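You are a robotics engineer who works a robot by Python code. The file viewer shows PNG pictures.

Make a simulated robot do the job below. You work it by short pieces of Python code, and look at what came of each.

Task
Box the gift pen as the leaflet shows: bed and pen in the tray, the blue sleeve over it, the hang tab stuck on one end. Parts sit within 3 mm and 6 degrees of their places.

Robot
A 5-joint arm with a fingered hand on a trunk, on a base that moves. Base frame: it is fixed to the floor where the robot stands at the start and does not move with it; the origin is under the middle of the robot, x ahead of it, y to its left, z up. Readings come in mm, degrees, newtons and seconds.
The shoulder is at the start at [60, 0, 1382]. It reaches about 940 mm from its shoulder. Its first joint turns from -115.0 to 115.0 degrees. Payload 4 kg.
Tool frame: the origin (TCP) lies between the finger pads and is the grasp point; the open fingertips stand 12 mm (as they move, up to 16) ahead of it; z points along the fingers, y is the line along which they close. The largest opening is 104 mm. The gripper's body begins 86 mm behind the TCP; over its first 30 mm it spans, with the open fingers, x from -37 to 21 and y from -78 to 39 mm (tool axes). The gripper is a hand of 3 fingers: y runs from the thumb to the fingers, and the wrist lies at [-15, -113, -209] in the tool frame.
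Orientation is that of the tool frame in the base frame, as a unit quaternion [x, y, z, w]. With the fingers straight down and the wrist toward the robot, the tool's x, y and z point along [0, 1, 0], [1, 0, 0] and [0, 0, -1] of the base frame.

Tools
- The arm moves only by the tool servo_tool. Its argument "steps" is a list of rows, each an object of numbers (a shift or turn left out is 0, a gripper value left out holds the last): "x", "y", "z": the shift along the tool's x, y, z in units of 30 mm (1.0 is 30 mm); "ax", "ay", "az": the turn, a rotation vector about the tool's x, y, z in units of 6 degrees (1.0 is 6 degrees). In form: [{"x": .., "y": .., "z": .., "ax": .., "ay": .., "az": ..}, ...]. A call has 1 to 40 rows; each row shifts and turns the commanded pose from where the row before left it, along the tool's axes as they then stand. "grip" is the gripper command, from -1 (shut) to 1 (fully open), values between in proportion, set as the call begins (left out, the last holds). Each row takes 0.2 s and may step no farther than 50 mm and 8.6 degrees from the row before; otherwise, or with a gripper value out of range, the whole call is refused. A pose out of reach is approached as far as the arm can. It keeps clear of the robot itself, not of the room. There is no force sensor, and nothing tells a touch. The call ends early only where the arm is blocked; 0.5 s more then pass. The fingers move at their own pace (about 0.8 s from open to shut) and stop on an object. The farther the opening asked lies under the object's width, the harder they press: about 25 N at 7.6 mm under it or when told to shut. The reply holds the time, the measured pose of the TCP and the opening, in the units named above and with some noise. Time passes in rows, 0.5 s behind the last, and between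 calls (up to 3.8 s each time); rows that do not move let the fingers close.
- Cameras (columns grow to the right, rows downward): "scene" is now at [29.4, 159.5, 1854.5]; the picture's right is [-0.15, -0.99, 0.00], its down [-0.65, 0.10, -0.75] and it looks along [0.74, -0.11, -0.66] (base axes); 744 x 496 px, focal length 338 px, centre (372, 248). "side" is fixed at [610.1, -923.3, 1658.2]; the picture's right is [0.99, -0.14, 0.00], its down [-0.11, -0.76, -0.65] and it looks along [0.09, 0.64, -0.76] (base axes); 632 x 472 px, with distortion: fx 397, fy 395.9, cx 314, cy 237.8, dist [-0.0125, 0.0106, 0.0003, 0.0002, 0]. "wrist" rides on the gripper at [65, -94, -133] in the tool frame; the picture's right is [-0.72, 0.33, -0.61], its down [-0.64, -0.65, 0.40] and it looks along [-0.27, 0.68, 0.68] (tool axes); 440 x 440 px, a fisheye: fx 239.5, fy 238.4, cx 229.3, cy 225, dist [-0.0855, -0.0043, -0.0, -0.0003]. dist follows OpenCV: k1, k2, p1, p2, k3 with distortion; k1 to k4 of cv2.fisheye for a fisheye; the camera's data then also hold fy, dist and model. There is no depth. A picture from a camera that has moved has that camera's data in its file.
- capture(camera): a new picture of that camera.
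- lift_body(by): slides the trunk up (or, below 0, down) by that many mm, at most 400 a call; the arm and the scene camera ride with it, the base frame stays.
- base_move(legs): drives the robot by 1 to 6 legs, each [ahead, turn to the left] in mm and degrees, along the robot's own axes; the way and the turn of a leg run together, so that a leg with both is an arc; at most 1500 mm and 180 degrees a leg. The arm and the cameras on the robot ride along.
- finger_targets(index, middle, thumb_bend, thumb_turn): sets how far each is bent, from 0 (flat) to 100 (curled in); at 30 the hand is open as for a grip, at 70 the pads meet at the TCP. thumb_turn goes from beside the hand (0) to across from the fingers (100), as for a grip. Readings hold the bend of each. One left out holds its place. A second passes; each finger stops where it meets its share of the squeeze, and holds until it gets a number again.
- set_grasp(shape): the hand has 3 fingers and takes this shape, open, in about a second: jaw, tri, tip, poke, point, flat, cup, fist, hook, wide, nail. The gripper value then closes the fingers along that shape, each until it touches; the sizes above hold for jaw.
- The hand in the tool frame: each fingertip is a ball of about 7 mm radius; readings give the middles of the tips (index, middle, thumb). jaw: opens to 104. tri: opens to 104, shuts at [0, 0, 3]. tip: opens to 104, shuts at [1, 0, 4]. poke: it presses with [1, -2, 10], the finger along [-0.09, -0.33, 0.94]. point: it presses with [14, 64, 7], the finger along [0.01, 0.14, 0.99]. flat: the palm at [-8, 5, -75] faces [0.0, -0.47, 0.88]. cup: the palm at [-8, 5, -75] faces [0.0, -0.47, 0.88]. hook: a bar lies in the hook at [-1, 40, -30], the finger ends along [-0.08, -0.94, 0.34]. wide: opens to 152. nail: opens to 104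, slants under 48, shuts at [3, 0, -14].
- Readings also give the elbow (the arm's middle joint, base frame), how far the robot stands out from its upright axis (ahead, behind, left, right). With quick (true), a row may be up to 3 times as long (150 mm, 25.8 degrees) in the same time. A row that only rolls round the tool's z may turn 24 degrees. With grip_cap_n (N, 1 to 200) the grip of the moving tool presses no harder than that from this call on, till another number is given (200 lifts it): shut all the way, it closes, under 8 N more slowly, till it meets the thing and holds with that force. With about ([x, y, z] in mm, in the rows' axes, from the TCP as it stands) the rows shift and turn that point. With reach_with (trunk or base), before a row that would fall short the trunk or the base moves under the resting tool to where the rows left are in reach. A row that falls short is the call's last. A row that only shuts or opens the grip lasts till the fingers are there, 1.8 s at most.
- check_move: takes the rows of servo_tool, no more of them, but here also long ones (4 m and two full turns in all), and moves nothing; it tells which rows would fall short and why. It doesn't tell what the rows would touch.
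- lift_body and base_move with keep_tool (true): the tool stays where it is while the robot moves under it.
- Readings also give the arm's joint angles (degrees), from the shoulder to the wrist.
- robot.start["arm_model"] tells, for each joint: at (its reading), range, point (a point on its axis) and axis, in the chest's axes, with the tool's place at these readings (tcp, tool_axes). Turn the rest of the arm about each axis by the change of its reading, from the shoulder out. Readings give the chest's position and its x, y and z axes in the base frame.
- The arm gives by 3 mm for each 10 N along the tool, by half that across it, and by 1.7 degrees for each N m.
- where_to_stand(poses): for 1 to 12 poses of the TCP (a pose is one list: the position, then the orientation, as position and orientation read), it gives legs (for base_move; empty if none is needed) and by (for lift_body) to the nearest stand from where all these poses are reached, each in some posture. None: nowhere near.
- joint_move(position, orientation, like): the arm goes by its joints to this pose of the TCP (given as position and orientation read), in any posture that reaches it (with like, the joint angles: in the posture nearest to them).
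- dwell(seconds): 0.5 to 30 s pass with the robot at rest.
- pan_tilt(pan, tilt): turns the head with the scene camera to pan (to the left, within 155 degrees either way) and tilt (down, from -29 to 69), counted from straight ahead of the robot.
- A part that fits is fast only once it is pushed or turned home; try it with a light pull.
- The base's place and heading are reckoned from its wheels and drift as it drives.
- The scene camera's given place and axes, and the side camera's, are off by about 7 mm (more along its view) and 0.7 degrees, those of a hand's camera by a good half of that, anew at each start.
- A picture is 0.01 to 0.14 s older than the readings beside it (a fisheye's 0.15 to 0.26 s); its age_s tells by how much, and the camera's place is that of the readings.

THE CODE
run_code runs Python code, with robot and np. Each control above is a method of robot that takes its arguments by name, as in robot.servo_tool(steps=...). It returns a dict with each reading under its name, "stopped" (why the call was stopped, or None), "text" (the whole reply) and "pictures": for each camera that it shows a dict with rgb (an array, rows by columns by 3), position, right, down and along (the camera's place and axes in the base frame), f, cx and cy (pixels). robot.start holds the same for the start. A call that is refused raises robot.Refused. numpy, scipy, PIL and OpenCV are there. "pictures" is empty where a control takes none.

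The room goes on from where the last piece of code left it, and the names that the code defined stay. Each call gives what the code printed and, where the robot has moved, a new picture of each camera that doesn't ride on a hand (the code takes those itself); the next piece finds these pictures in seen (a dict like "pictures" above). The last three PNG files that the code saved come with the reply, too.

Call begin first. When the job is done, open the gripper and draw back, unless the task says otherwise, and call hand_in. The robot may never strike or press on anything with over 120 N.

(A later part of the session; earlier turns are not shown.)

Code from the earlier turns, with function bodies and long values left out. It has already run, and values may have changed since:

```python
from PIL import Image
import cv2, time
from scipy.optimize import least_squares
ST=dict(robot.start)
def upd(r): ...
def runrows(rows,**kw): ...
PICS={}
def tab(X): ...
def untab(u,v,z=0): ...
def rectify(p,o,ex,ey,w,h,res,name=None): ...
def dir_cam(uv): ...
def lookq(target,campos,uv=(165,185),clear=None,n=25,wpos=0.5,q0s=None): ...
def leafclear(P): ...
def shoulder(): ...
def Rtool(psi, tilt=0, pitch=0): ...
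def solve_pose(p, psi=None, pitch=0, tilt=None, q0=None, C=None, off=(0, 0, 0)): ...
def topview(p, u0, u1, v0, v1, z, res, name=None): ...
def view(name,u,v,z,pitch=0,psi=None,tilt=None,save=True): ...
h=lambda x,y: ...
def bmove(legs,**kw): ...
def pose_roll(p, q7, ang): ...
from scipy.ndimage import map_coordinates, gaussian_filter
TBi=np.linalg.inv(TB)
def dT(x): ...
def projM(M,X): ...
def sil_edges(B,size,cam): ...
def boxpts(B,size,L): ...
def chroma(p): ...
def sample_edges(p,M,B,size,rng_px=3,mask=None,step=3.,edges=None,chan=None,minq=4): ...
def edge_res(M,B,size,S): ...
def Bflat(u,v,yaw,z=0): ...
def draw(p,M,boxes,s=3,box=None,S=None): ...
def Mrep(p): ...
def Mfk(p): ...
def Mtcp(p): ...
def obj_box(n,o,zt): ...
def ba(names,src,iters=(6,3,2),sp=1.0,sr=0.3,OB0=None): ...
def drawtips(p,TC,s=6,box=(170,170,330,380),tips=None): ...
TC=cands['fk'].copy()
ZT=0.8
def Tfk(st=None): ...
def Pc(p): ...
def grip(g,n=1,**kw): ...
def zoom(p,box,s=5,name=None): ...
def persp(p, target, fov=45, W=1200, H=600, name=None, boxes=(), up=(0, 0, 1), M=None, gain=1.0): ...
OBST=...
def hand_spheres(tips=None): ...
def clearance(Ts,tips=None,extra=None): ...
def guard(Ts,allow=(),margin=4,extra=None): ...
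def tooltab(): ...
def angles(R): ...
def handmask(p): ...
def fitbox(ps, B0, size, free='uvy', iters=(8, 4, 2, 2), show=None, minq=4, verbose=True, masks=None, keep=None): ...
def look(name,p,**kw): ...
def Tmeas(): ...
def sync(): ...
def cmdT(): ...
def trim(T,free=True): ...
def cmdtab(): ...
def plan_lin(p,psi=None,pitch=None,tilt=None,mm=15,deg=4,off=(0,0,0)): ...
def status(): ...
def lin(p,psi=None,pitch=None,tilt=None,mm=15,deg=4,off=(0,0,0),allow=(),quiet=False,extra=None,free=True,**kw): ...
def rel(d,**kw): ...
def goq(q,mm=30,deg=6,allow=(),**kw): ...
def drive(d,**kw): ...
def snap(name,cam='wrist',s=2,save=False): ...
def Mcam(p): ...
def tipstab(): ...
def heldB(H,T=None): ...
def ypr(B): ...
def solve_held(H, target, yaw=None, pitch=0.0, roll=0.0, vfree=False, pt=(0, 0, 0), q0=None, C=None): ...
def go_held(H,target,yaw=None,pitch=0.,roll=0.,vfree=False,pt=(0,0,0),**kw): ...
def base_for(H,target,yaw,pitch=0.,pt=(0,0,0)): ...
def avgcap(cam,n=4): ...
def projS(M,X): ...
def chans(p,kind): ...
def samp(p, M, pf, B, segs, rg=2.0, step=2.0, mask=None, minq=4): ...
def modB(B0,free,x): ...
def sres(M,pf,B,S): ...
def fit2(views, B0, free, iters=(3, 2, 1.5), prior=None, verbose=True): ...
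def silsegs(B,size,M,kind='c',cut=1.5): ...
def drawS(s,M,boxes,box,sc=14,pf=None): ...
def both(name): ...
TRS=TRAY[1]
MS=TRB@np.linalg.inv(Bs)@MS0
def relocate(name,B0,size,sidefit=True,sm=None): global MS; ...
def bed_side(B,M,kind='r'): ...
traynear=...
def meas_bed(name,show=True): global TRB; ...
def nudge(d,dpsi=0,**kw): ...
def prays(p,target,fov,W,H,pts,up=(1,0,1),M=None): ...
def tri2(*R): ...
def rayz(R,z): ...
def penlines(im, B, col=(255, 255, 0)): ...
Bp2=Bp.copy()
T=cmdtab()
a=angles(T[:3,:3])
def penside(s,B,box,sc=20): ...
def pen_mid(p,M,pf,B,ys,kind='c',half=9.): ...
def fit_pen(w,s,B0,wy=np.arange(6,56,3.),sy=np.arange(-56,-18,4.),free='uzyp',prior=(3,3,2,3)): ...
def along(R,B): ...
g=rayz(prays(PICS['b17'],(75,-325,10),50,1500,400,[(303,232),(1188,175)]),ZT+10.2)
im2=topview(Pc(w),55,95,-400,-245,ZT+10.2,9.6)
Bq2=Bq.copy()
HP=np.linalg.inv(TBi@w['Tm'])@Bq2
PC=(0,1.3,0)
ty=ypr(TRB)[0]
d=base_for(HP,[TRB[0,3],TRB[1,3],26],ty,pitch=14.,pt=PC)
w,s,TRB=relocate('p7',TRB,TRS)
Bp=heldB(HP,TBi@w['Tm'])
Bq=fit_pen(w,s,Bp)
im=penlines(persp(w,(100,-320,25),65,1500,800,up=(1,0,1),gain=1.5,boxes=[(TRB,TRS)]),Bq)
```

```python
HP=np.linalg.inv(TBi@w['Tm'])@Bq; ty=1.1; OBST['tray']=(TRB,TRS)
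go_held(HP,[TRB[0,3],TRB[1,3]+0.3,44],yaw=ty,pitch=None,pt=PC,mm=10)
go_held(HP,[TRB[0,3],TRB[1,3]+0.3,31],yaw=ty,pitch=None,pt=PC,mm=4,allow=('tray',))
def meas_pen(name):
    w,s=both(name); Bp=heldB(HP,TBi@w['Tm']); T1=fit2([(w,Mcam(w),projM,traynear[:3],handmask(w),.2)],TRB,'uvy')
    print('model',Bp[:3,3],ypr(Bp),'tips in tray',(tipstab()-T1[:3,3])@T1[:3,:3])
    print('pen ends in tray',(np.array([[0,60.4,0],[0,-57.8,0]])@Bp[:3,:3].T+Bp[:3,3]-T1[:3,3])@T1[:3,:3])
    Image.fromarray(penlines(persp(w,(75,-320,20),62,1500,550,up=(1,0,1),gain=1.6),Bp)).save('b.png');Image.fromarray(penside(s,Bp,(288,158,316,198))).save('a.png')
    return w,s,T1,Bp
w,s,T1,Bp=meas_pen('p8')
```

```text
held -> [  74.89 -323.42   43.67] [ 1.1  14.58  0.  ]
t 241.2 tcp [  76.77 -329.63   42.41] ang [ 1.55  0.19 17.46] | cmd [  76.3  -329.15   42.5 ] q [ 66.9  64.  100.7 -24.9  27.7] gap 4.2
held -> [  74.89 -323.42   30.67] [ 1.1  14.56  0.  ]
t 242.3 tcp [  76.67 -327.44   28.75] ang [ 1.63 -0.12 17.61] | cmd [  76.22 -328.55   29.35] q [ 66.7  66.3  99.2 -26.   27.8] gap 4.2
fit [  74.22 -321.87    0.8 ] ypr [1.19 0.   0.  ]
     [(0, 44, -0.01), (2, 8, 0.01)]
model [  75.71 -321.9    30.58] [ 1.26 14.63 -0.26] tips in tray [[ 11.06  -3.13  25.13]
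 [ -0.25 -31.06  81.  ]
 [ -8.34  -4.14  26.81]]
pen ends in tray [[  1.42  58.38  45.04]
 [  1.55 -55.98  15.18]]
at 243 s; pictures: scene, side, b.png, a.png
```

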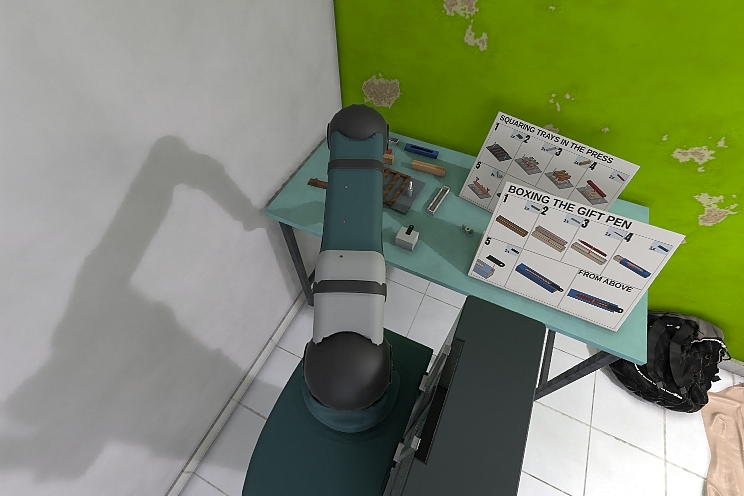

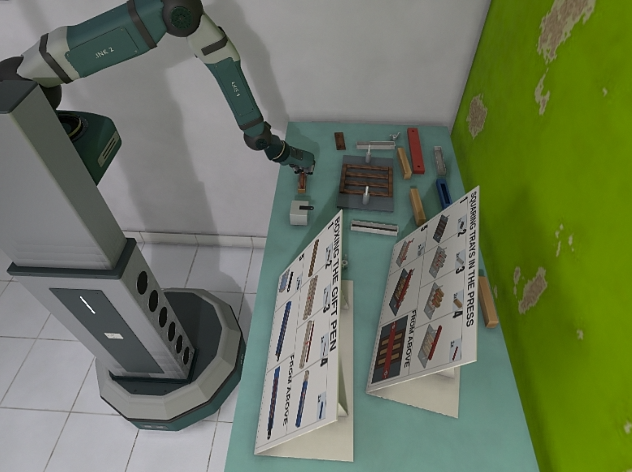

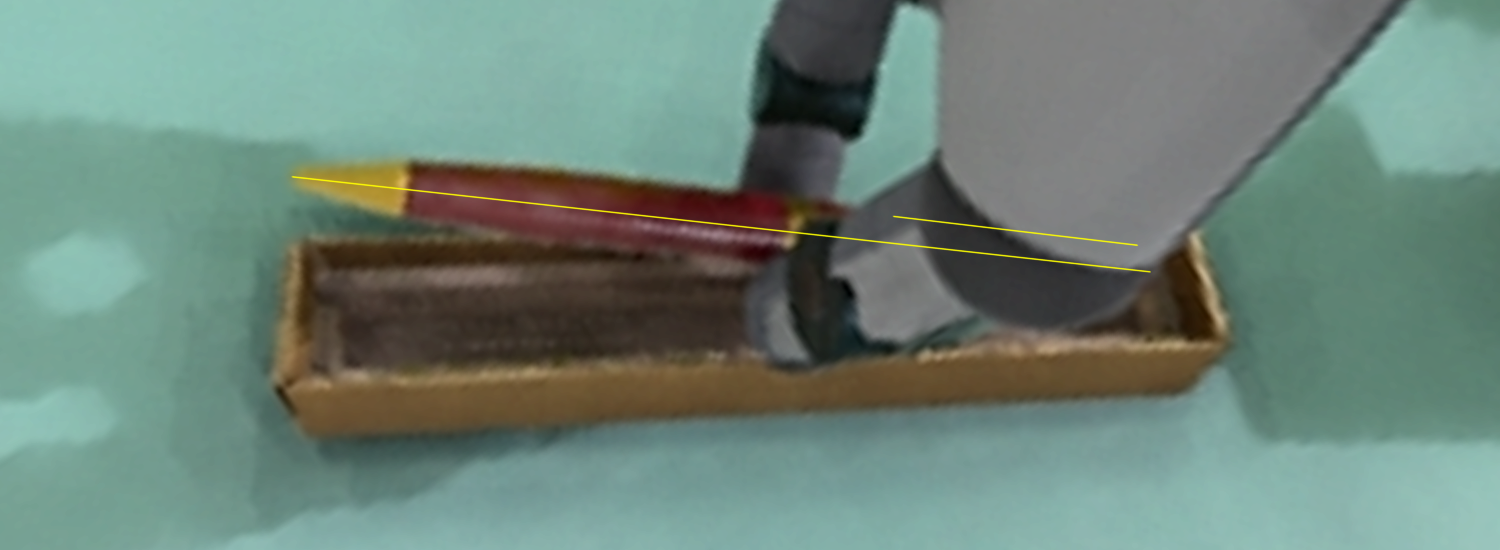

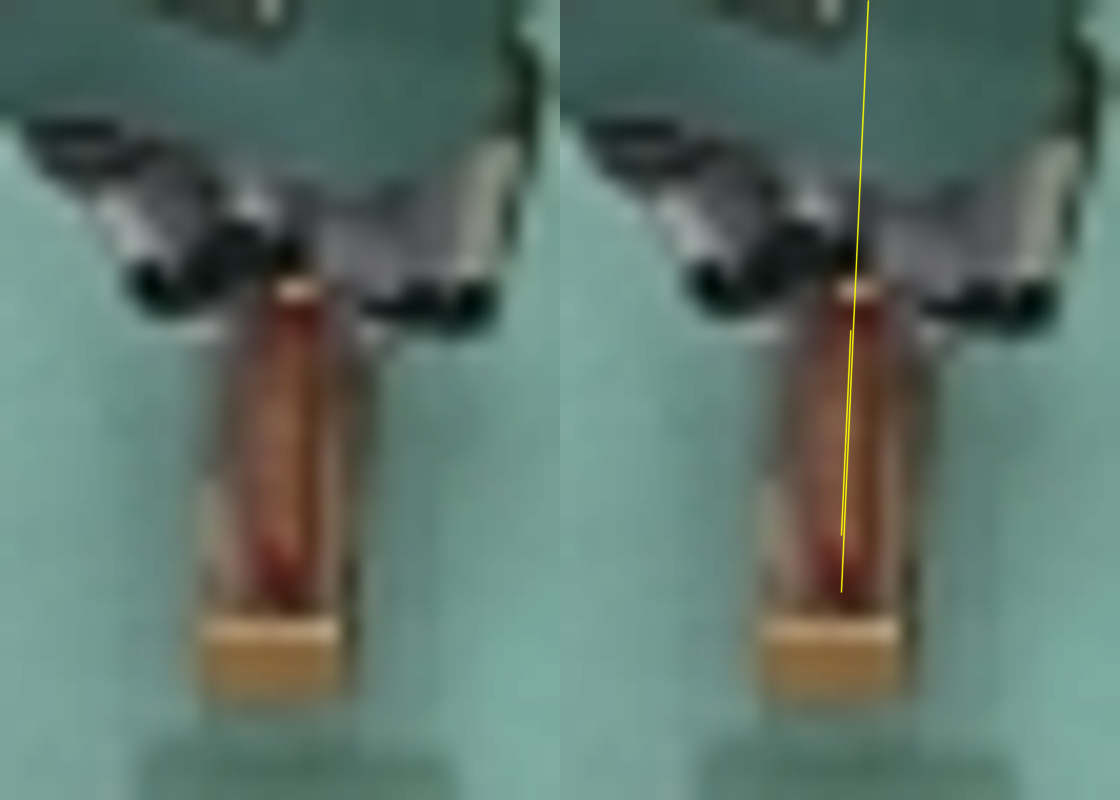

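```python
TRB=T1
nudge([-1.4,-0.8,0],-0.1,mm=2,allow=('tray',),free=False)
nudge([0,0,-3.2],0,mm=1.1,allow=('tray',),free=False)
w,s,T1,Bp=meas_pen('p9')
```

```text
t 243.4 tcp [  74.76 -329.41   29.35] ang [ 1.57 -0.12 17.63] | cmd [  74.82 -329.35   29.35] q [ 66.8  66.1  99.7 -26.4  27.8] gap 4.2
t 244.2 tcp [  75.03 -329.25   25.87] ang [ 1.57 -0.07 17.61] | cmd [  74.82 -329.35   26.15] q [ 66.8  66.6  99.4 -26.5  27.8] gap 4.2
fit [  74.41 -322.9     0.8 ] ypr [1.31 0.   0.  ]
     [(0, 39, -0.01), (2, 8, 0.0)]
model [  73.74 -323.77   26.94] [ 1.18 14.61 -0.21] tips in tray [[  8.87  -3.96  21.48]
 [ -2.47 -31.83  77.37]
 [ -9.73  -4.76  22.39]]
pen ends in tray [[ -0.55  57.59  41.38]
 [ -0.82 -56.78  11.56]]
at 245 s; pictures: scene, side, b.png, a.png
```

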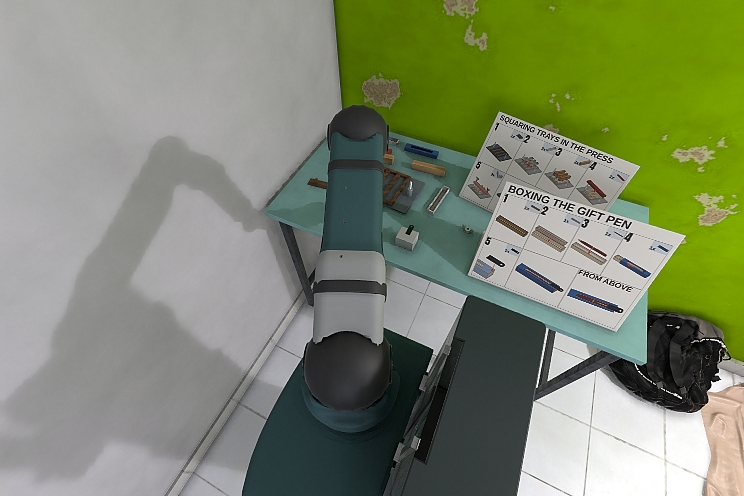

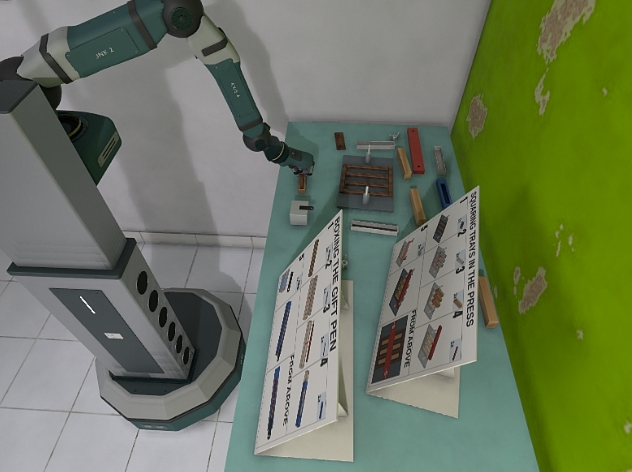

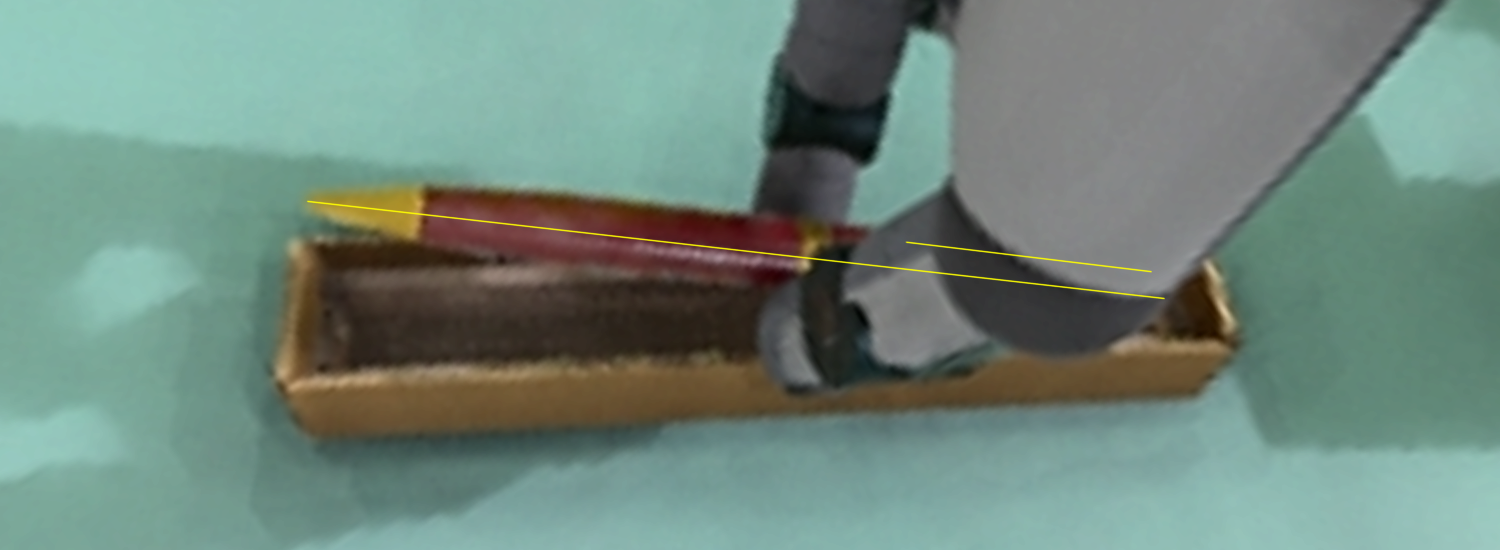

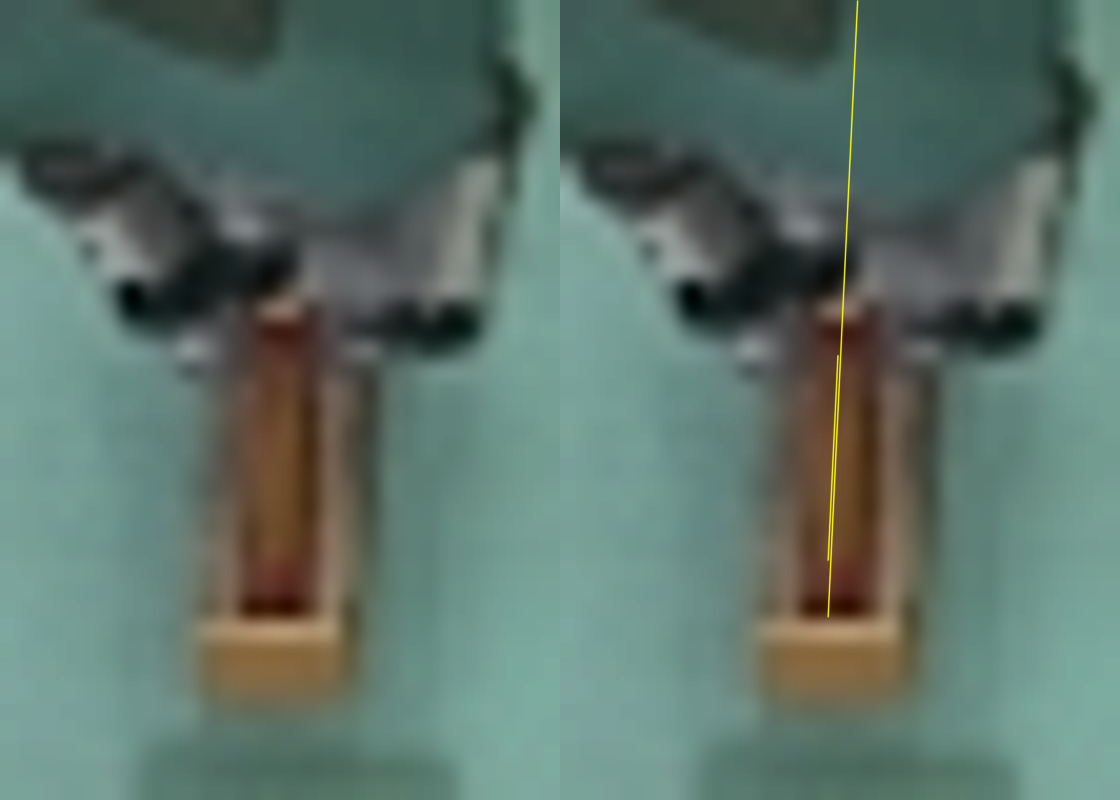

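```python
nudge([0.2,0,0.2],0,mm=1.1,allow=('tray',),free=False)
grip(-0.6,3)
rel([0,0,30],mm=6,allow=('tray',),free=False)
w=look('p10',[85,-385,75],pitch=25,tilt=0)
w,s=both('p10'); TRB,_=fitbox([w],TRB,TRS,iters=(4,2,2)); print(Mcam(w)[:3,3])
persp(w,(75,-323,10),50,1500,450,'b.png',up=(1,0,1),gain=1.6); zoom(s,(285,150,320,200),18,'a.png');
```

```text
t 245.4 tcp [  75.16 -329.06   26.26] ang [ 1.57 -0.12 17.63] | cmd [  75.02 -329.35   26.35] q [ 66.8  66.5  99.4 -26.5  27.8] gap 6.0
gap 21.6 bend [61.0, 94.0, 62.0, 100.0] tips [[-0.1, 18.6, 3.8], [-9.5, -5.2, -48.9], [-0.7, -18.6, 2.9]] 
t 248.3 tcp [  75.24 -328.93   56.76] ang [ 1.62 -0.14 17.6 ] | cmd [  75.02 -329.35   56.35] q [ 66.8  61.8 102.5 -24.9  27.7] gap 21.5
Traceback (most recent call last):
  File "code60", line 5, in <module>
    w=look('p10',[85,-385,75],pitch=25,tilt=0)
  File "code27", line 36, in look
    lin(p,mm=25,deg=6,**kw); upd(robot.dwell(seconds=0.5)); return snap(name,save=False)
    ~~~^^^^^^^^^^^^^^^^^^^^
  File "code29", line 35, in lin
    Ts,q=plan_lin(p,psi,pitch,tilt,mm,deg,off); guard(Ts,allow,extra=extra); r=runrows(rows_between(Ts)+[{}],**kw)
                                                                               ~~~~~~~^^^^^^^^^^^^^^^^^^^^^^^^^^^^
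  File "code4", line 16, in runrows
    r=upd(robot.servo_tool(steps=rows[i:i+40],**kw))
          ~~~~~~~~~~~~~~~~^^^^^^^^^^^^^^^^^^^^^^^^^
Refused: row 6 steps farther than a row can; nothing moved
at 248 s; pictures: scene, side
```

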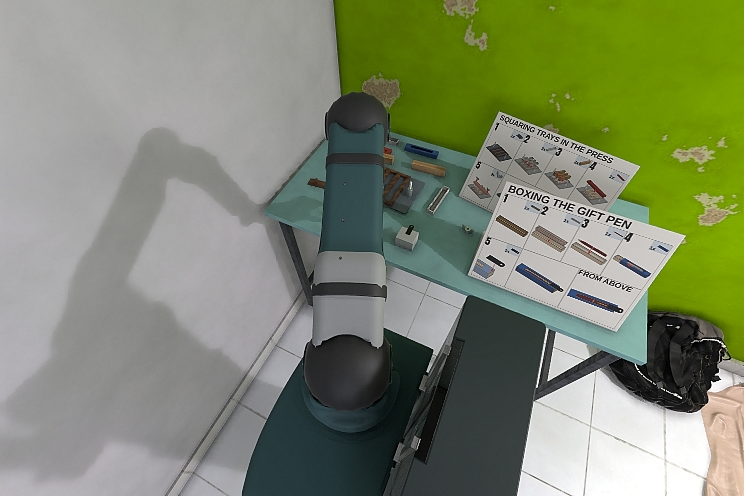

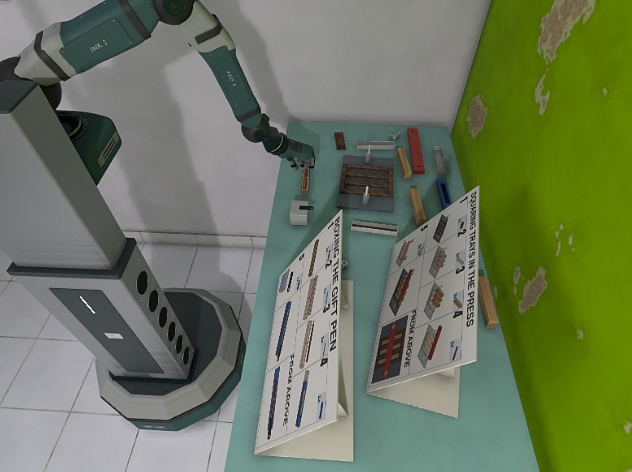

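```python
def look(name,p,**kw):
    lin(p,mm=25,deg=4,**kw); upd(robot.dwell(seconds=0.5)); w=avgcap('wrist',3); PICS[name]=w; return w
OBST['tray']=(Bflat(84,-323,1,ZT),[34,134,16])
w=look('p10',[90,-385,80],pitch=25,tilt=0)
w,s=both('p10'); TRB,_=fitbox([w],Bflat(84,-323,1,ZT),TRS,iters=(8,4,2,2)); print(Mcam(w)[:3,3])
persp(w,(84,-323,10),50,1500,500,'b.png',up=(1,0,1),gain=1.6); zoom(s,(285,150,320,200),18,'a.png');
```

```text
t 250.3 tcp [  91.19 -385.91   79.24] ang [19.37 24.97 -0.11] | cmd [  90.24 -385.18   79.85] q [71.1 62.5 80.6 24.8 -0.3] gap 21.3
fit [  84.9  -324.06    0.8 ] yaw,pitch,roll [0.69 0.   0.  ] size [ 24.  134.3  15.1] n 160 med|e| 0.19
[  40.45 -332.79  232.48]
at 251 s; pictures: scene, side, b.png, a.png
```

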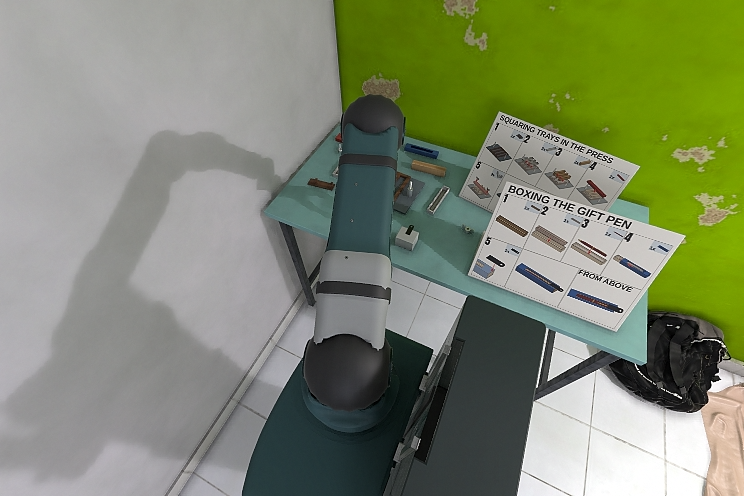

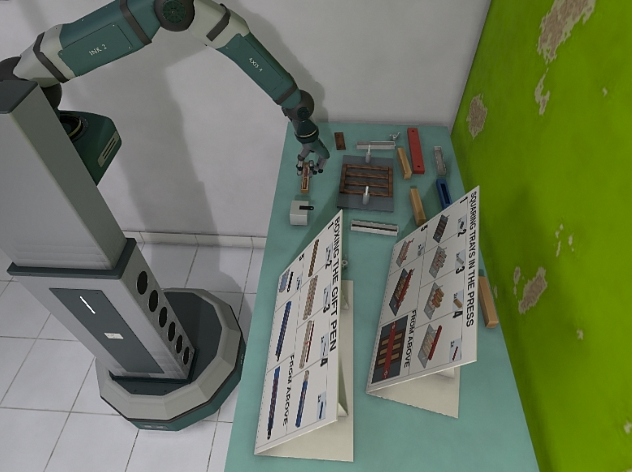

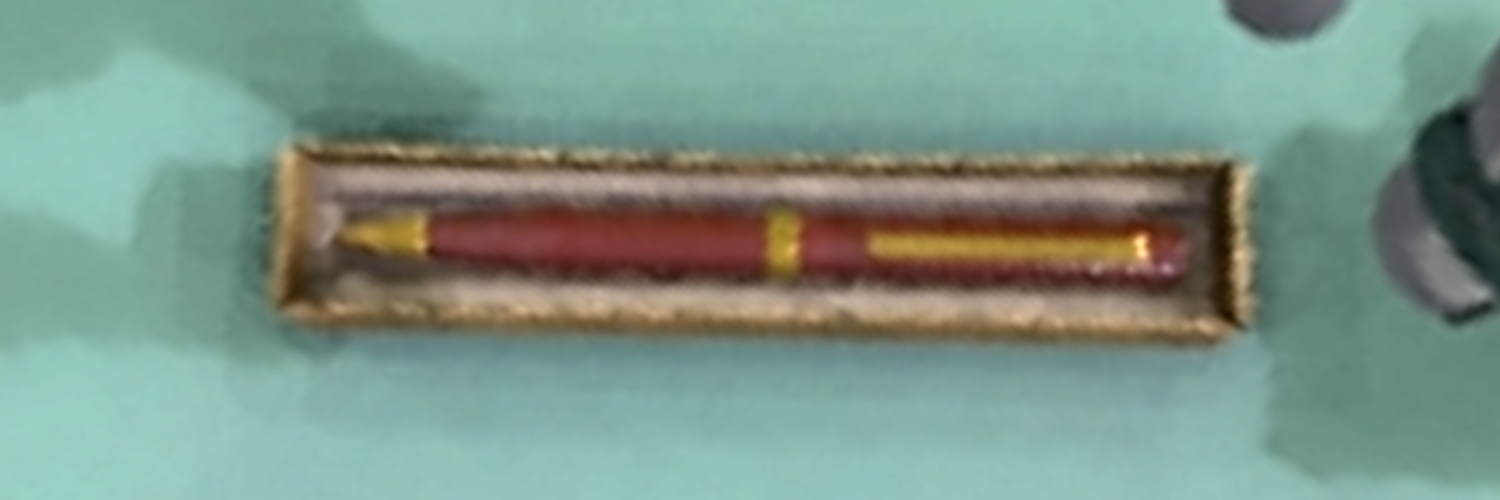

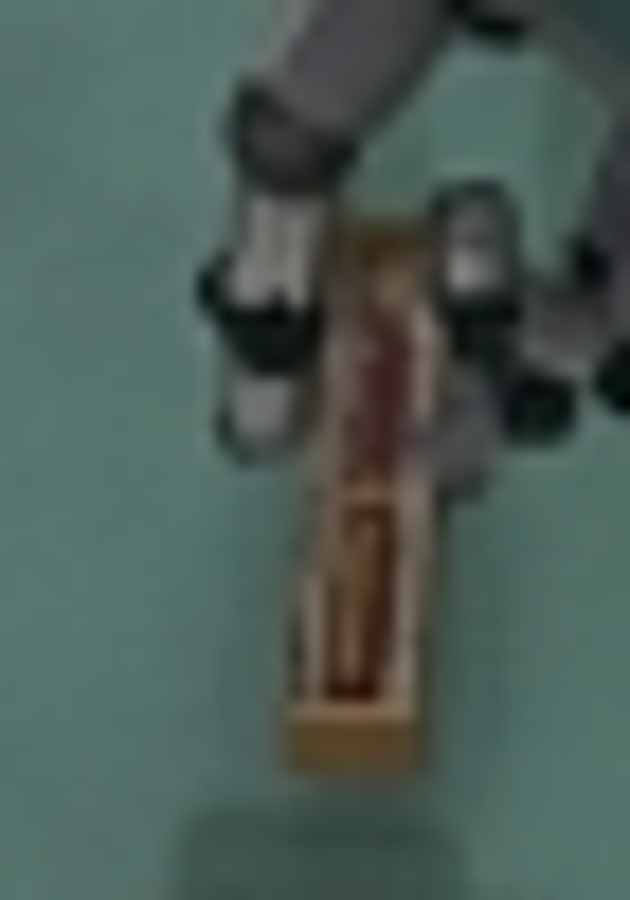

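```python
OBST['tray']=(TRB,TRS)
wa=look('p11',[118,-385,70],pitch=28,tilt=0); Ta,_=fitbox([wa],TRB,TRS,iters=(3,2,2)); print(Mcam(wa)[:3,3])
wb=look('p12',[60,-385,42],pitch=-3,psi=8); Tb,_=fitbox([wb],TRB,TRS,iters=(3,2,2)); print(Mcam(wb)[:3,3])
def ortho(p,B,z,x0=-16,x1=16,y0=-72,y1=72,res=10,gain=1.7,M=None):
    # rectified view of the plane z in the thing's own frame; up = +x, left = +y
    M=Mcam(p) if M is None else M
    gx,gy=np.meshgrid(y1-np.arange(int((y1-y0)*res))/res,x1-np.arange(int((x1-x0)*res))/res)
    L=np.stack([gy,gx,np.full_like(gx,z)],-1).reshape(-1,3); uv=projM(M,L@B[:3,:3].T+B[:3,3]).reshape(*gx.shape,2).astype(np.float32)
    return np.clip(cv2.remap(p.get('rgbf',p['rgb']).astype(np.float32),uv[...,0],uv[...,1],cv2.INTER_CUBIC)*gain,0,255).astype(np.uint8)
def grid(im,xs,ys,x1=16,y1=72,res=10):
    im=im.copy()
    for x in xs: cv2.line(im,(0,int((x1-x)*res)),(im.shape[1],int((x1-x)*res)),(0,255,255),1)
    for y in ys: cv2.line(im,(int((y1-y)*res),0),(int((y1-y)*res),im.shape[0]),(0,255,255),1)
    return im
Image.fromarray(np.concatenate([grid(ortho(p_,T_,7.5),[0],[0,60,-60]) for p_,T_ in[(PICS['p10'],TRB),(wa,Ta),(wb,Tb)]],0)).save('a.png')
```

```text
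t 252.2 tcp [ 118.05 -385.85   69.52] ang [18.23 27.83  0.02] | cmd [ 118.01 -385.17   69.9 ] q [72.  69.  68.2 33.7  0. ] gap 21.3
fit [  84.59 -323.46    0.8 ] yaw,pitch,roll [0.62 0.   0.  ] size [ 24.  134.3  15.1] n 150 med|e| 0.18
[  76.11 -329.54  224.04]
t 255.0 tcp [  60.77 -384.24   43.52] ang [ 7.9  -2.89  9.36] | cmd [  60.15 -384.85   42.3 ] q [ 70.8  61.6 108.  -30.4  14.4] gap 21.3
fit [  84.39 -323.33    0.8 ] yaw,pitch,roll [0.73 0.   0.  ] size [ 24.  134.3  15.1] n 140 med|e| 0.19
[ -43.26 -353.08  174.23]
at 255 s; pictures: scene, side, a.png
```

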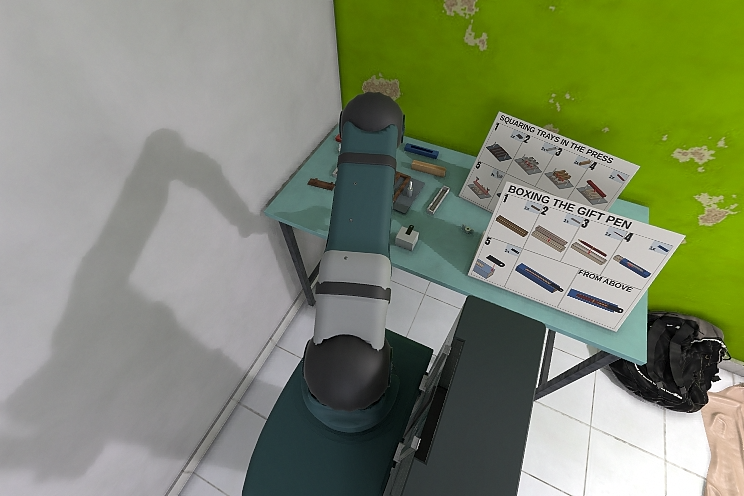

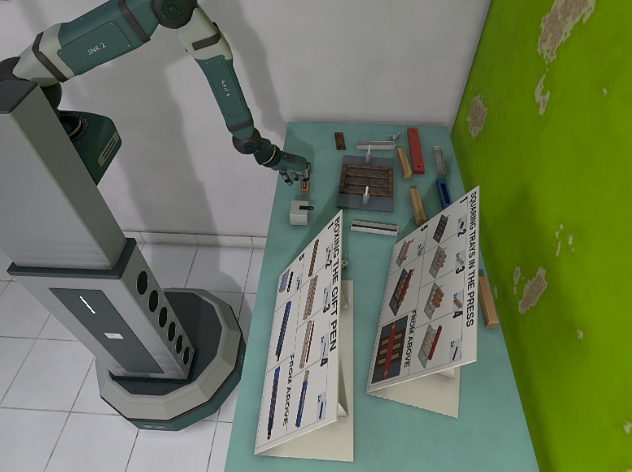

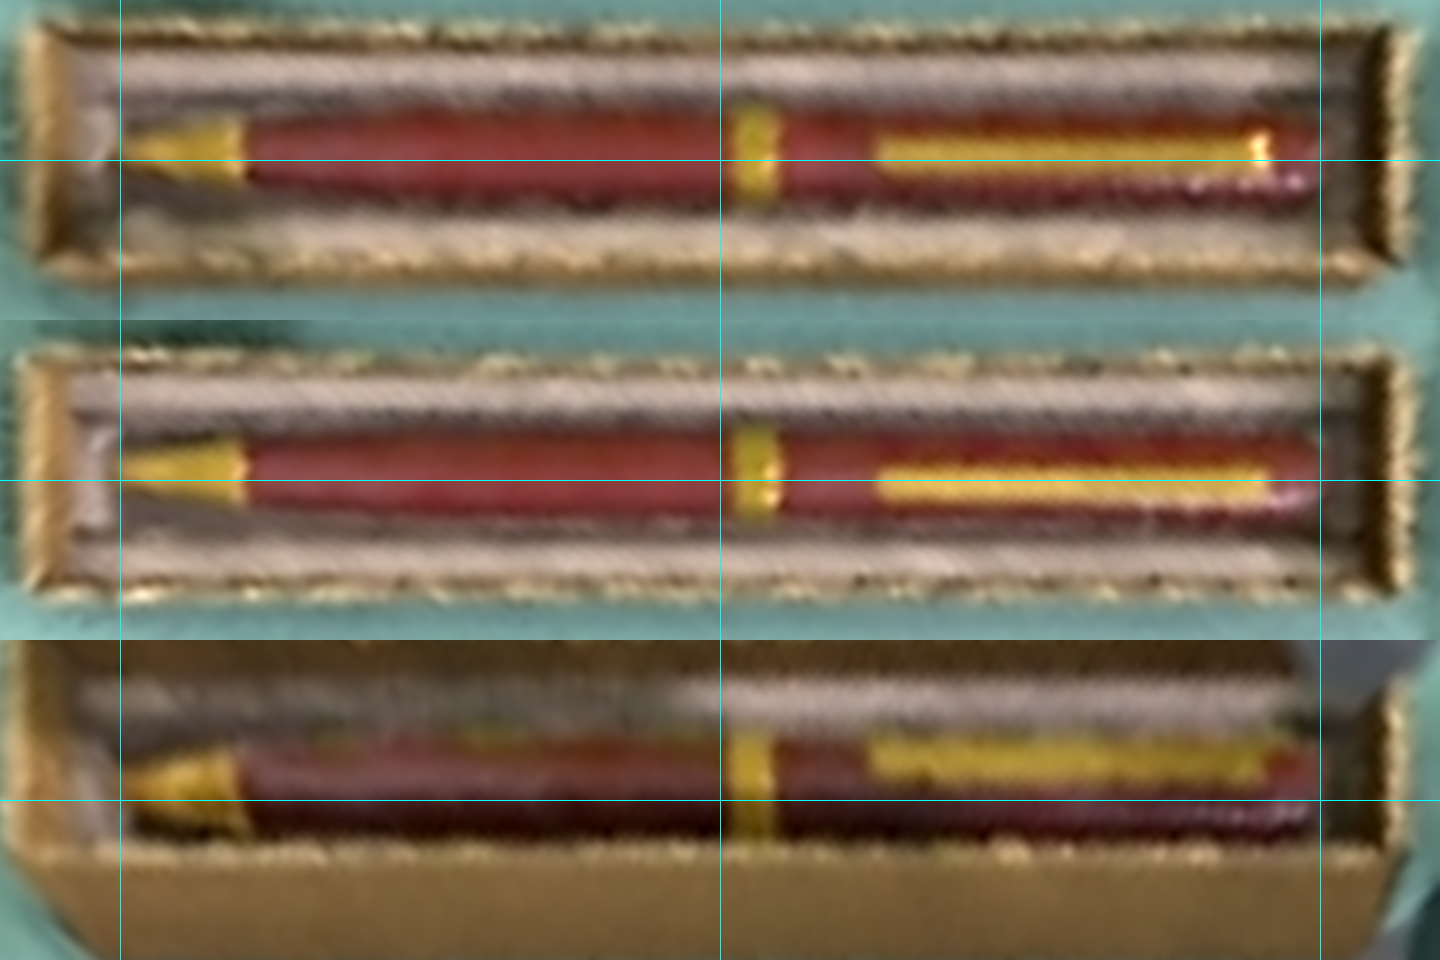

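```python
TRB=Bflat(84.6,-323.5,0.68,ZT)
lin([85,-330,60],psi=12,pitch=0,mm=15)
upd(robot.set_grasp(shape='poke')); upd(robot.dwell(seconds=0.5)); print(ST['fingertips'],ST['bend'],ST['finger_gap'])
w=avgcap('wrist',3); Image.fromarray(drawtips(w,TC,s=5,box=(150,160,340,370))).save('a.png')
```

```text
t 256.8 tcp [  85.12 -330.73   59.44] ang [11.97 -0.04  8.84] | cmd [  85.02 -330.15   59.89] q [ 66.7  61.4  98.7 -18.   14.5] gap 21.3
[[1.8, 0.3, 2.6], [-9.5, -3.1, -47.9], [5.8, -3.2, -41.5]] [71.0, 93.0, 100.0, 100.0] 0.5
at 259 s; pictures: scene, side, a.png
```

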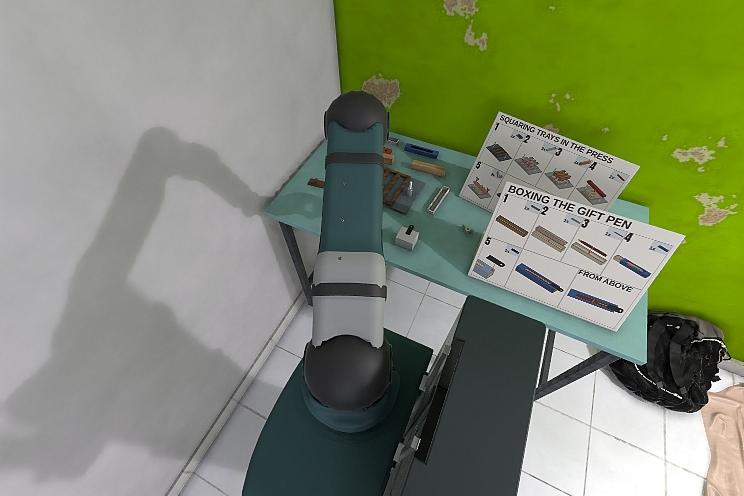

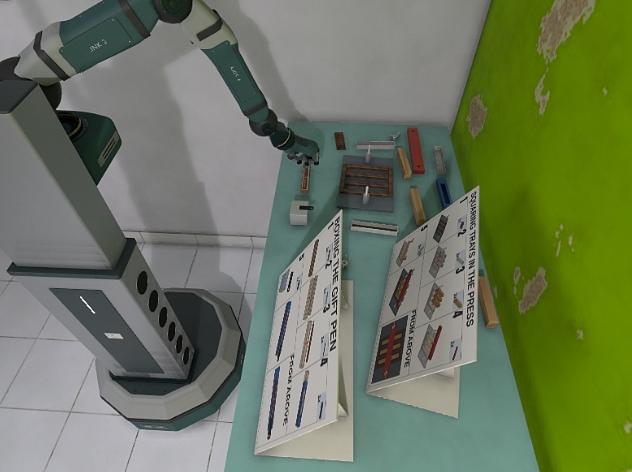

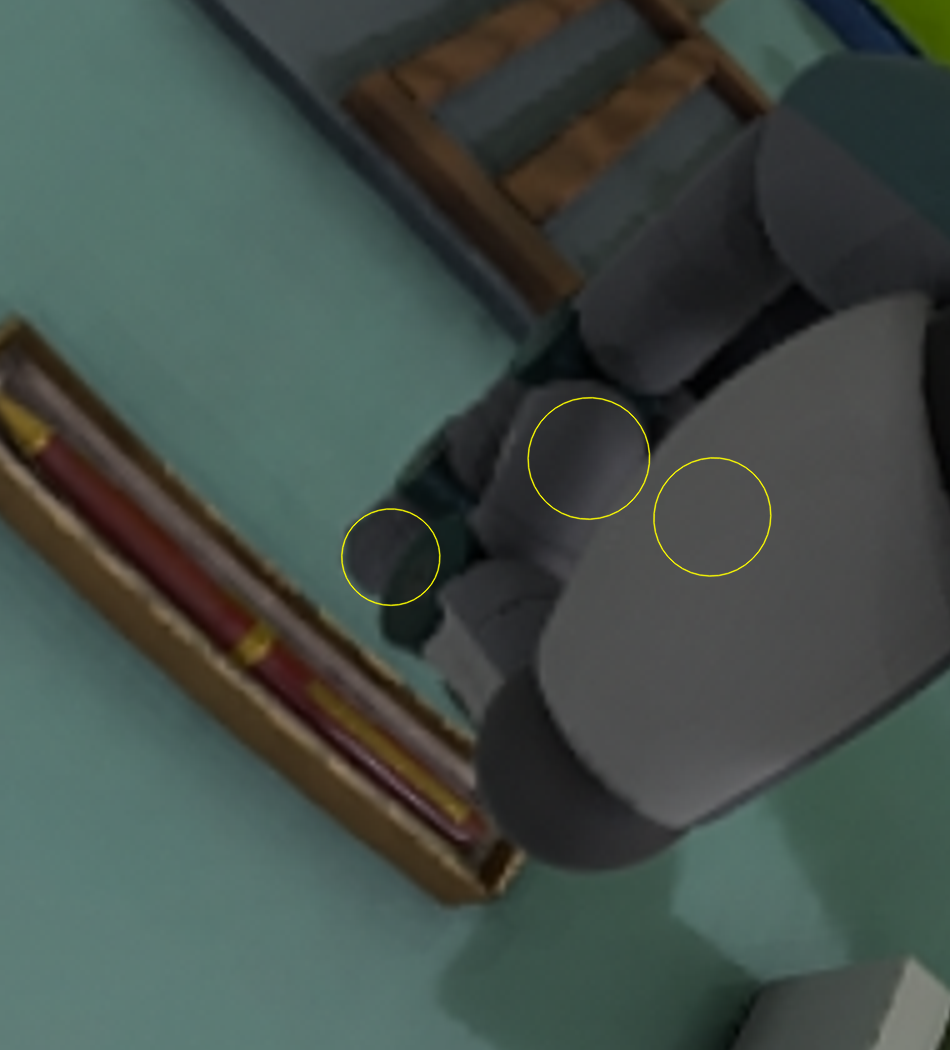

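```python
def pen_roll(w,B,show=None,zax=7.5):
    im=ortho(w,B,zax,gain=1.0).astype(float); Y=im[...,1]-im[...,2]; xs=16-np.arange(im.shape[0])/10; cam=(Mcam(w)[:3,3]-B[:3,3])@B[:3,:3]
    def cen(y0,y1):
        pr=Y[:,int((72-y1)*10):int((72-y0)*10)].mean(1); m=np.abs(xs)<7; pr=pr[m]; base=np.percentile(pr,15); wv=np.clip((pr-base)/(pr.max()-base)-0.3,0,0.4); return (wv*xs[m]).sum()/wv.sum()
    band=cen(-5,-2.5); cone=cen(49,54); clip=cen(-42,-20); ax=band+(band-cone)*27/55.
    par=(0-cam[0])/(cam[2]-zax)*5.8; roll=np.degrees(np.arcsin(np.clip((clip-par-ax)/5.8,-1,1)))
    print('axis at band %.2f cone %.2f clip %.2f parallax %.2f roll %.1f'%(band,cone,clip,par,roll)); return roll,band
pen_roll(PICS['p11'],Ta); pen_roll(PICS['p10'],Bflat(84.9,-324.06,.69,ZT))
POK=(1.2,0.3,3.0)
def tr(x,y,z,B=None):
    B=TRB if B is None else B; return B[:3,3]+B[:3,:3]@np.array([x,y,z],float)
lin(tr(0.1,18,30),off=POK,psi=12,pitch=0,mm=10,allow=('tray',))
w=avgcap('wrist',2); T1=fit2([(w,Mcam(w),projM,traynear[:3],handmask(w),.2)],TRB,'uvy'); print(((TBi@w['Tm']@np.r_[POK,1])[:3]-T1[:3,3])@T1[:3,:3])
lin(tr(0.1,18,22),off=POK,mm=3,allow=('tray',))
w=avgcap('wrist',2); T1=fit2([(w,Mcam(w),projM,traynear[:3],handmask(w),.2)],TRB,'uvy'); e=((TBi@w['Tm']@np.r_[POK,1])[:3]-T1[:3,3])@T1[:3,:3]; print(e)
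rel([0.1-e[0],0,0],allow=('tray',),free=False)
rel([0,0,-3.2],mm=1,allow=('tray',),free=False); print(ST['fingertips'][0])
w0=avgcap('wrist',2)
rel([2.3,0,0],mm=0.6,allow=('tray',),free=False); print(ST['fingertips'][0])
w1=avgcap('wrist',2)
rel([0,0,6],mm=1.5,allow=('tray',),free=False); rel([0,0,25],mm=10,allow=('tray',))
wa=look('p13',[118,-385,70],pitch=28,tilt=0); Ta,_=fitbox([wa],TRB,TRS,iters=(3,2,2)); pen_roll(wa,Ta)
Image.fromarray(np.concatenate([grid(ortho(p_,T_,7.5),[0],[0,60,-60]) for p_,T_ in[(w0,T1),(w1,T1),(wa,Ta)]],0)).save('a.png')
```

```text
axis at band 0.65 cone 0.86 clip -0.24 parallax 0.23 roll -10.1
axis at band 0.66 cone 0.79 clip 0.70 parallax 1.15 roll -10.3
t 260.3 tcp [  84.38 -307.56   33.78] ang [12.   -0.   10.43] | cmd [  84.52 -307.31   33.58] q [ 64.7  66.1  94.4 -18.8  17. ] gap 0.5
fit [  84.92 -323.64    0.8 ] ypr [0.68 0.   0.  ]
     [(0, 65, -0.0), (1, 6, 0.73), (2, 8, -0.02)]
[-0.39 17.84 30.25]
t 261.3 tcp [  84.91 -306.89   25.96] ang [12.   -0.   10.43] | cmd [  84.62 -307.18   25.62] q [ 64.7  67.3  93.5 -19.1  17. ] gap 0.5
fit [  84.63 -323.42    0.8 ] ypr [0.63 0.   0.  ]
     [(0, 65, -0.01), (1, 5, 1.14), (2, 8, 0.01)]
[ 0.41 18.28 22.43]
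t 261.8 tcp [  84.91 -306.89   25.96] ang [12.   -0.   10.43] | cmd [  84.31 -307.18   25.62] q [ 64.7  67.3  93.5 -19.1  17. ] gap 0.5
t 262.9 tcp [  83.74 -306.45   22.62] ang [12.04  0.   10.52] | cmd [  84.31 -307.18   22.42] q [ 64.6  67.8  93.2 -19.3  17.1] gap 0.5
[1.8, 0.3, 2.6]
t 264.0 tcp [  85.61 -306.65   22.05] ang [12.    0.06 10.41] | cmd [  86.61 -307.18   22.42] q [ 64.7  68.   92.8 -19.   17. ] gap 0.5
[1.7, 0.3, 3.6]
t 265.1 tcp [  87.   -306.03   28.79] ang [12.   -0.   10.43] | cmd [  86.61 -307.18   28.42] q [ 64.7  67.   93.3 -18.6  17. ] gap 0.5
t 266.2 tcp [  86.24 -305.97   54.12] ang [12.    0.   10.43] | cmd [  86.54 -306.93   53.56] q [ 64.7  63.1  96.  -17.4  17. ] gap 0.5
t 268.0 tcp [ 117.38 -385.14   69.59] ang [18.36 27.71  0.04] | cmd [ 117.88 -385.03   69.92] q [71.9 68.7 68.6 33.4  0. ] gap 0.5
fit [  84.29 -322.96    0.8 ] yaw,pitch,roll [0.62 0.   0.  ] size [ 24.  134.3  15.1] n 150 med|e| 0.18
axis at band 0.54 cone 0.56 clip -0.38 parallax 0.27 roll -11.8
at 269 s; pictures: scene, side, a.png
```

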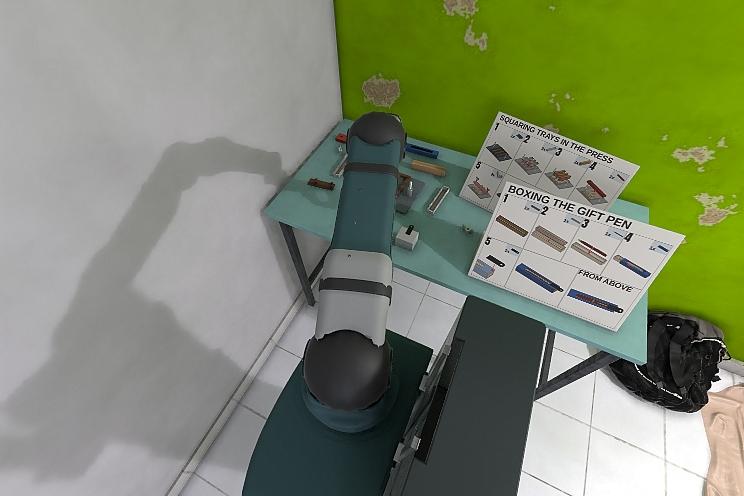

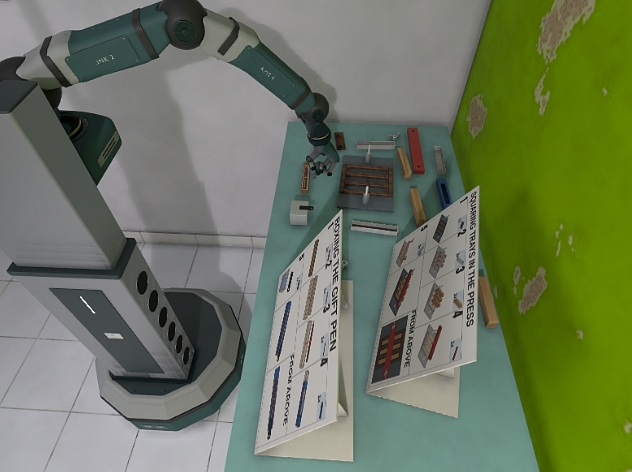

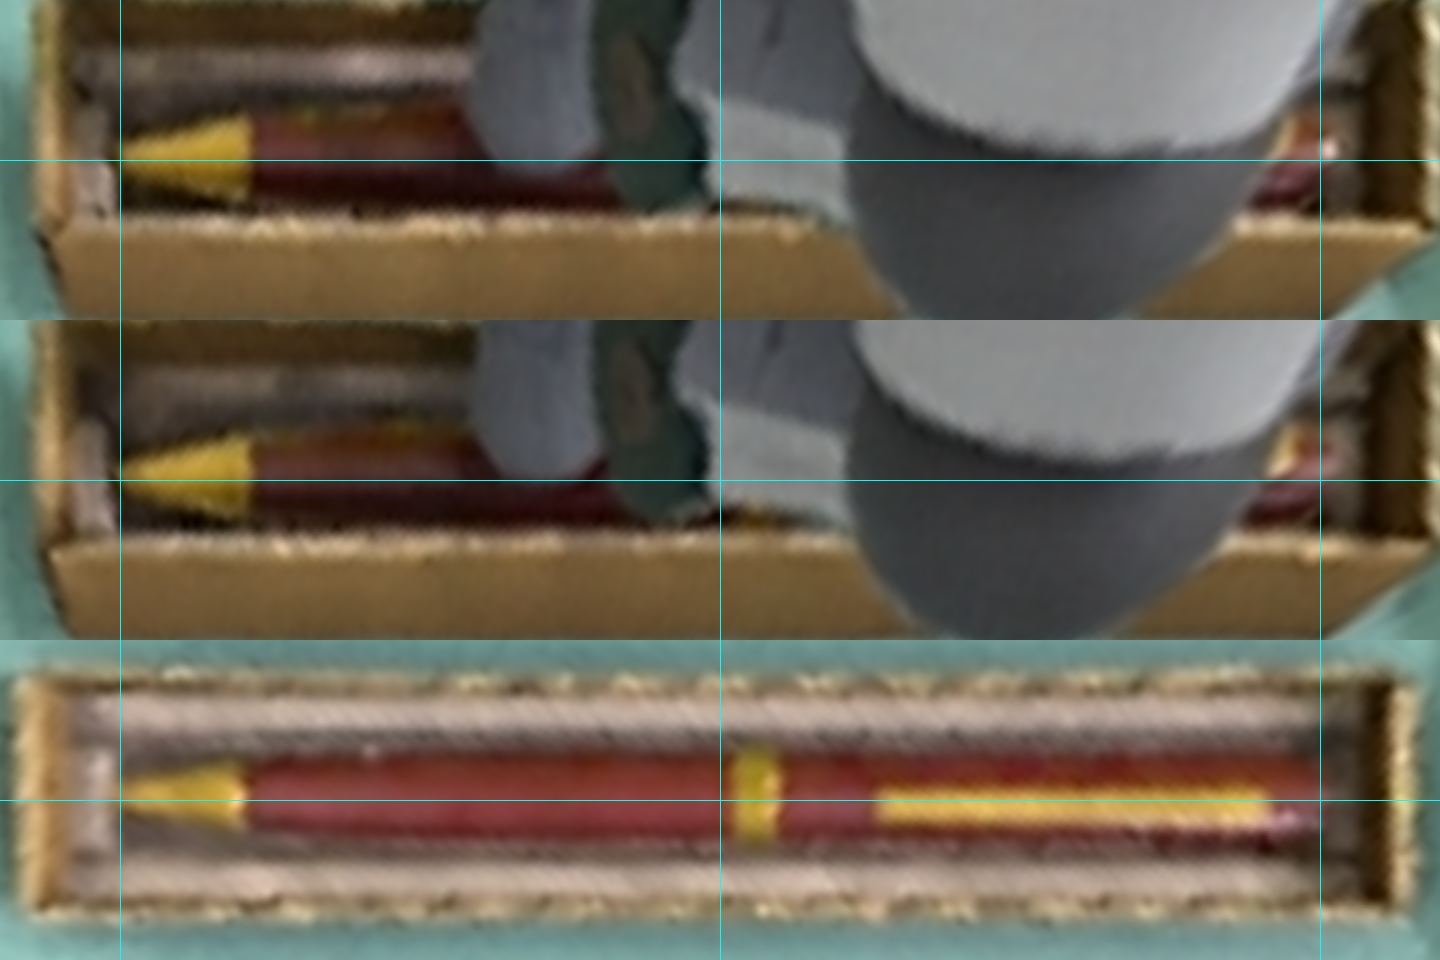

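```python
def stroke(x0,dx,zc,name):
    global TRB
    lin(tr(x0,14,45),off=POK,psi=12,pitch=0,mm=20,allow=('tray',))
    lin(tr(x0,14,22),off=POK,mm=6,allow=('tray',))
    w=avgcap('wrist',2); T1=fit2([(w,Mcam(w),projM,traynear[:3],handmask(w),.2)],TRB,'uvy',verbose=False); e=((TBi@w['Tm']@np.r_[POK,1])[:3]-T1[:3,3])@T1[:3,:3]; print(e)
    rel([x0-e[0],0,zc-22],mm=1,allow=('tray',),free=False); print(ST['fingertips'][0])
    w0=avgcap('wrist',2)
    rel([dx,0,0],mm=0.6,allow=('tray',),free=False); print(ST['fingertips'][0])
    w1=avgcap('wrist',2)
    rel([0,0,6],mm=1.5,allow=('tray',),free=False,quiet=True); rel([0,0,25],mm=10,allow=('tray',),quiet=True)
    wa=look(name,[TRB[0,3]+33,TRB[1,3]-62,70],pitch=28,tilt=0); TRB,_=fitbox([wa],TRB,TRS,iters=(3,2,2)); r=pen_roll(wa,TRB); OBST['tray']=(TRB,TRS)
    Image.fromarray(np.concatenate([grid(ortho(p_,T_,7.5),[0],[0,60,-60]) for p_,T_ in[(w0,T1),(w1,T1),(wa,TRB)]],0)).save('a.png'); return r
stroke(-0.4,3.0,17.6,'p14')
```

```text
t 270.3 tcp [  84.11 -310.9    49.27] ang [12.01  0.18 10.14] | cmd [  84.1  -311.17   48.69] q [ 65.   63.5  96.2 -17.7  16.6] gap 0.5
t 271.4 tcp [  84.42 -310.4    25.87] ang [12.02  0.3  10.12] | cmd [  84.16 -311.07   25.61] q [ 65.   67.1  93.7 -18.7  16.6] gap 0.5
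[ 0.99 14.76 22.32]
t 272.7 tcp [  84.04 -311.36   22.39] ang [12.01  0.17 10.15] | cmd [  82.77 -311.07   21.21] q [ 65.   67.6  93.5 -19.1  16.6] gap 0.5
[1.7, 0.3, 3.6]
t 274.4 tcp [  85.39 -310.37   22.65] ang [12.07  0.29 10.09] | cmd [  85.77 -311.07   21.21] q [ 65.   67.8  93.  -18.7  16.5] gap 0.5
[1.7, 0.3, 3.6]
t 278.4 tcp [ 117.19 -385.35   70.32] ang [18.39 28.12  0.  ] | cmd [ 117.52 -385.47   70.06] q [71.9 68.9 68.1 34.1 -0.1] gap 0.5
fit [  84.15 -323.8     0.8 ] yaw,pitch,roll [0.56 0.   0.  ] size [ 24.  134.3  15.1] n 150 med|e| 0.19
axis at band -0.13 cone -0.38 clip -0.87 parallax 0.23 roll -10.9
at 279 s; pictures: scene, side, a.png
```

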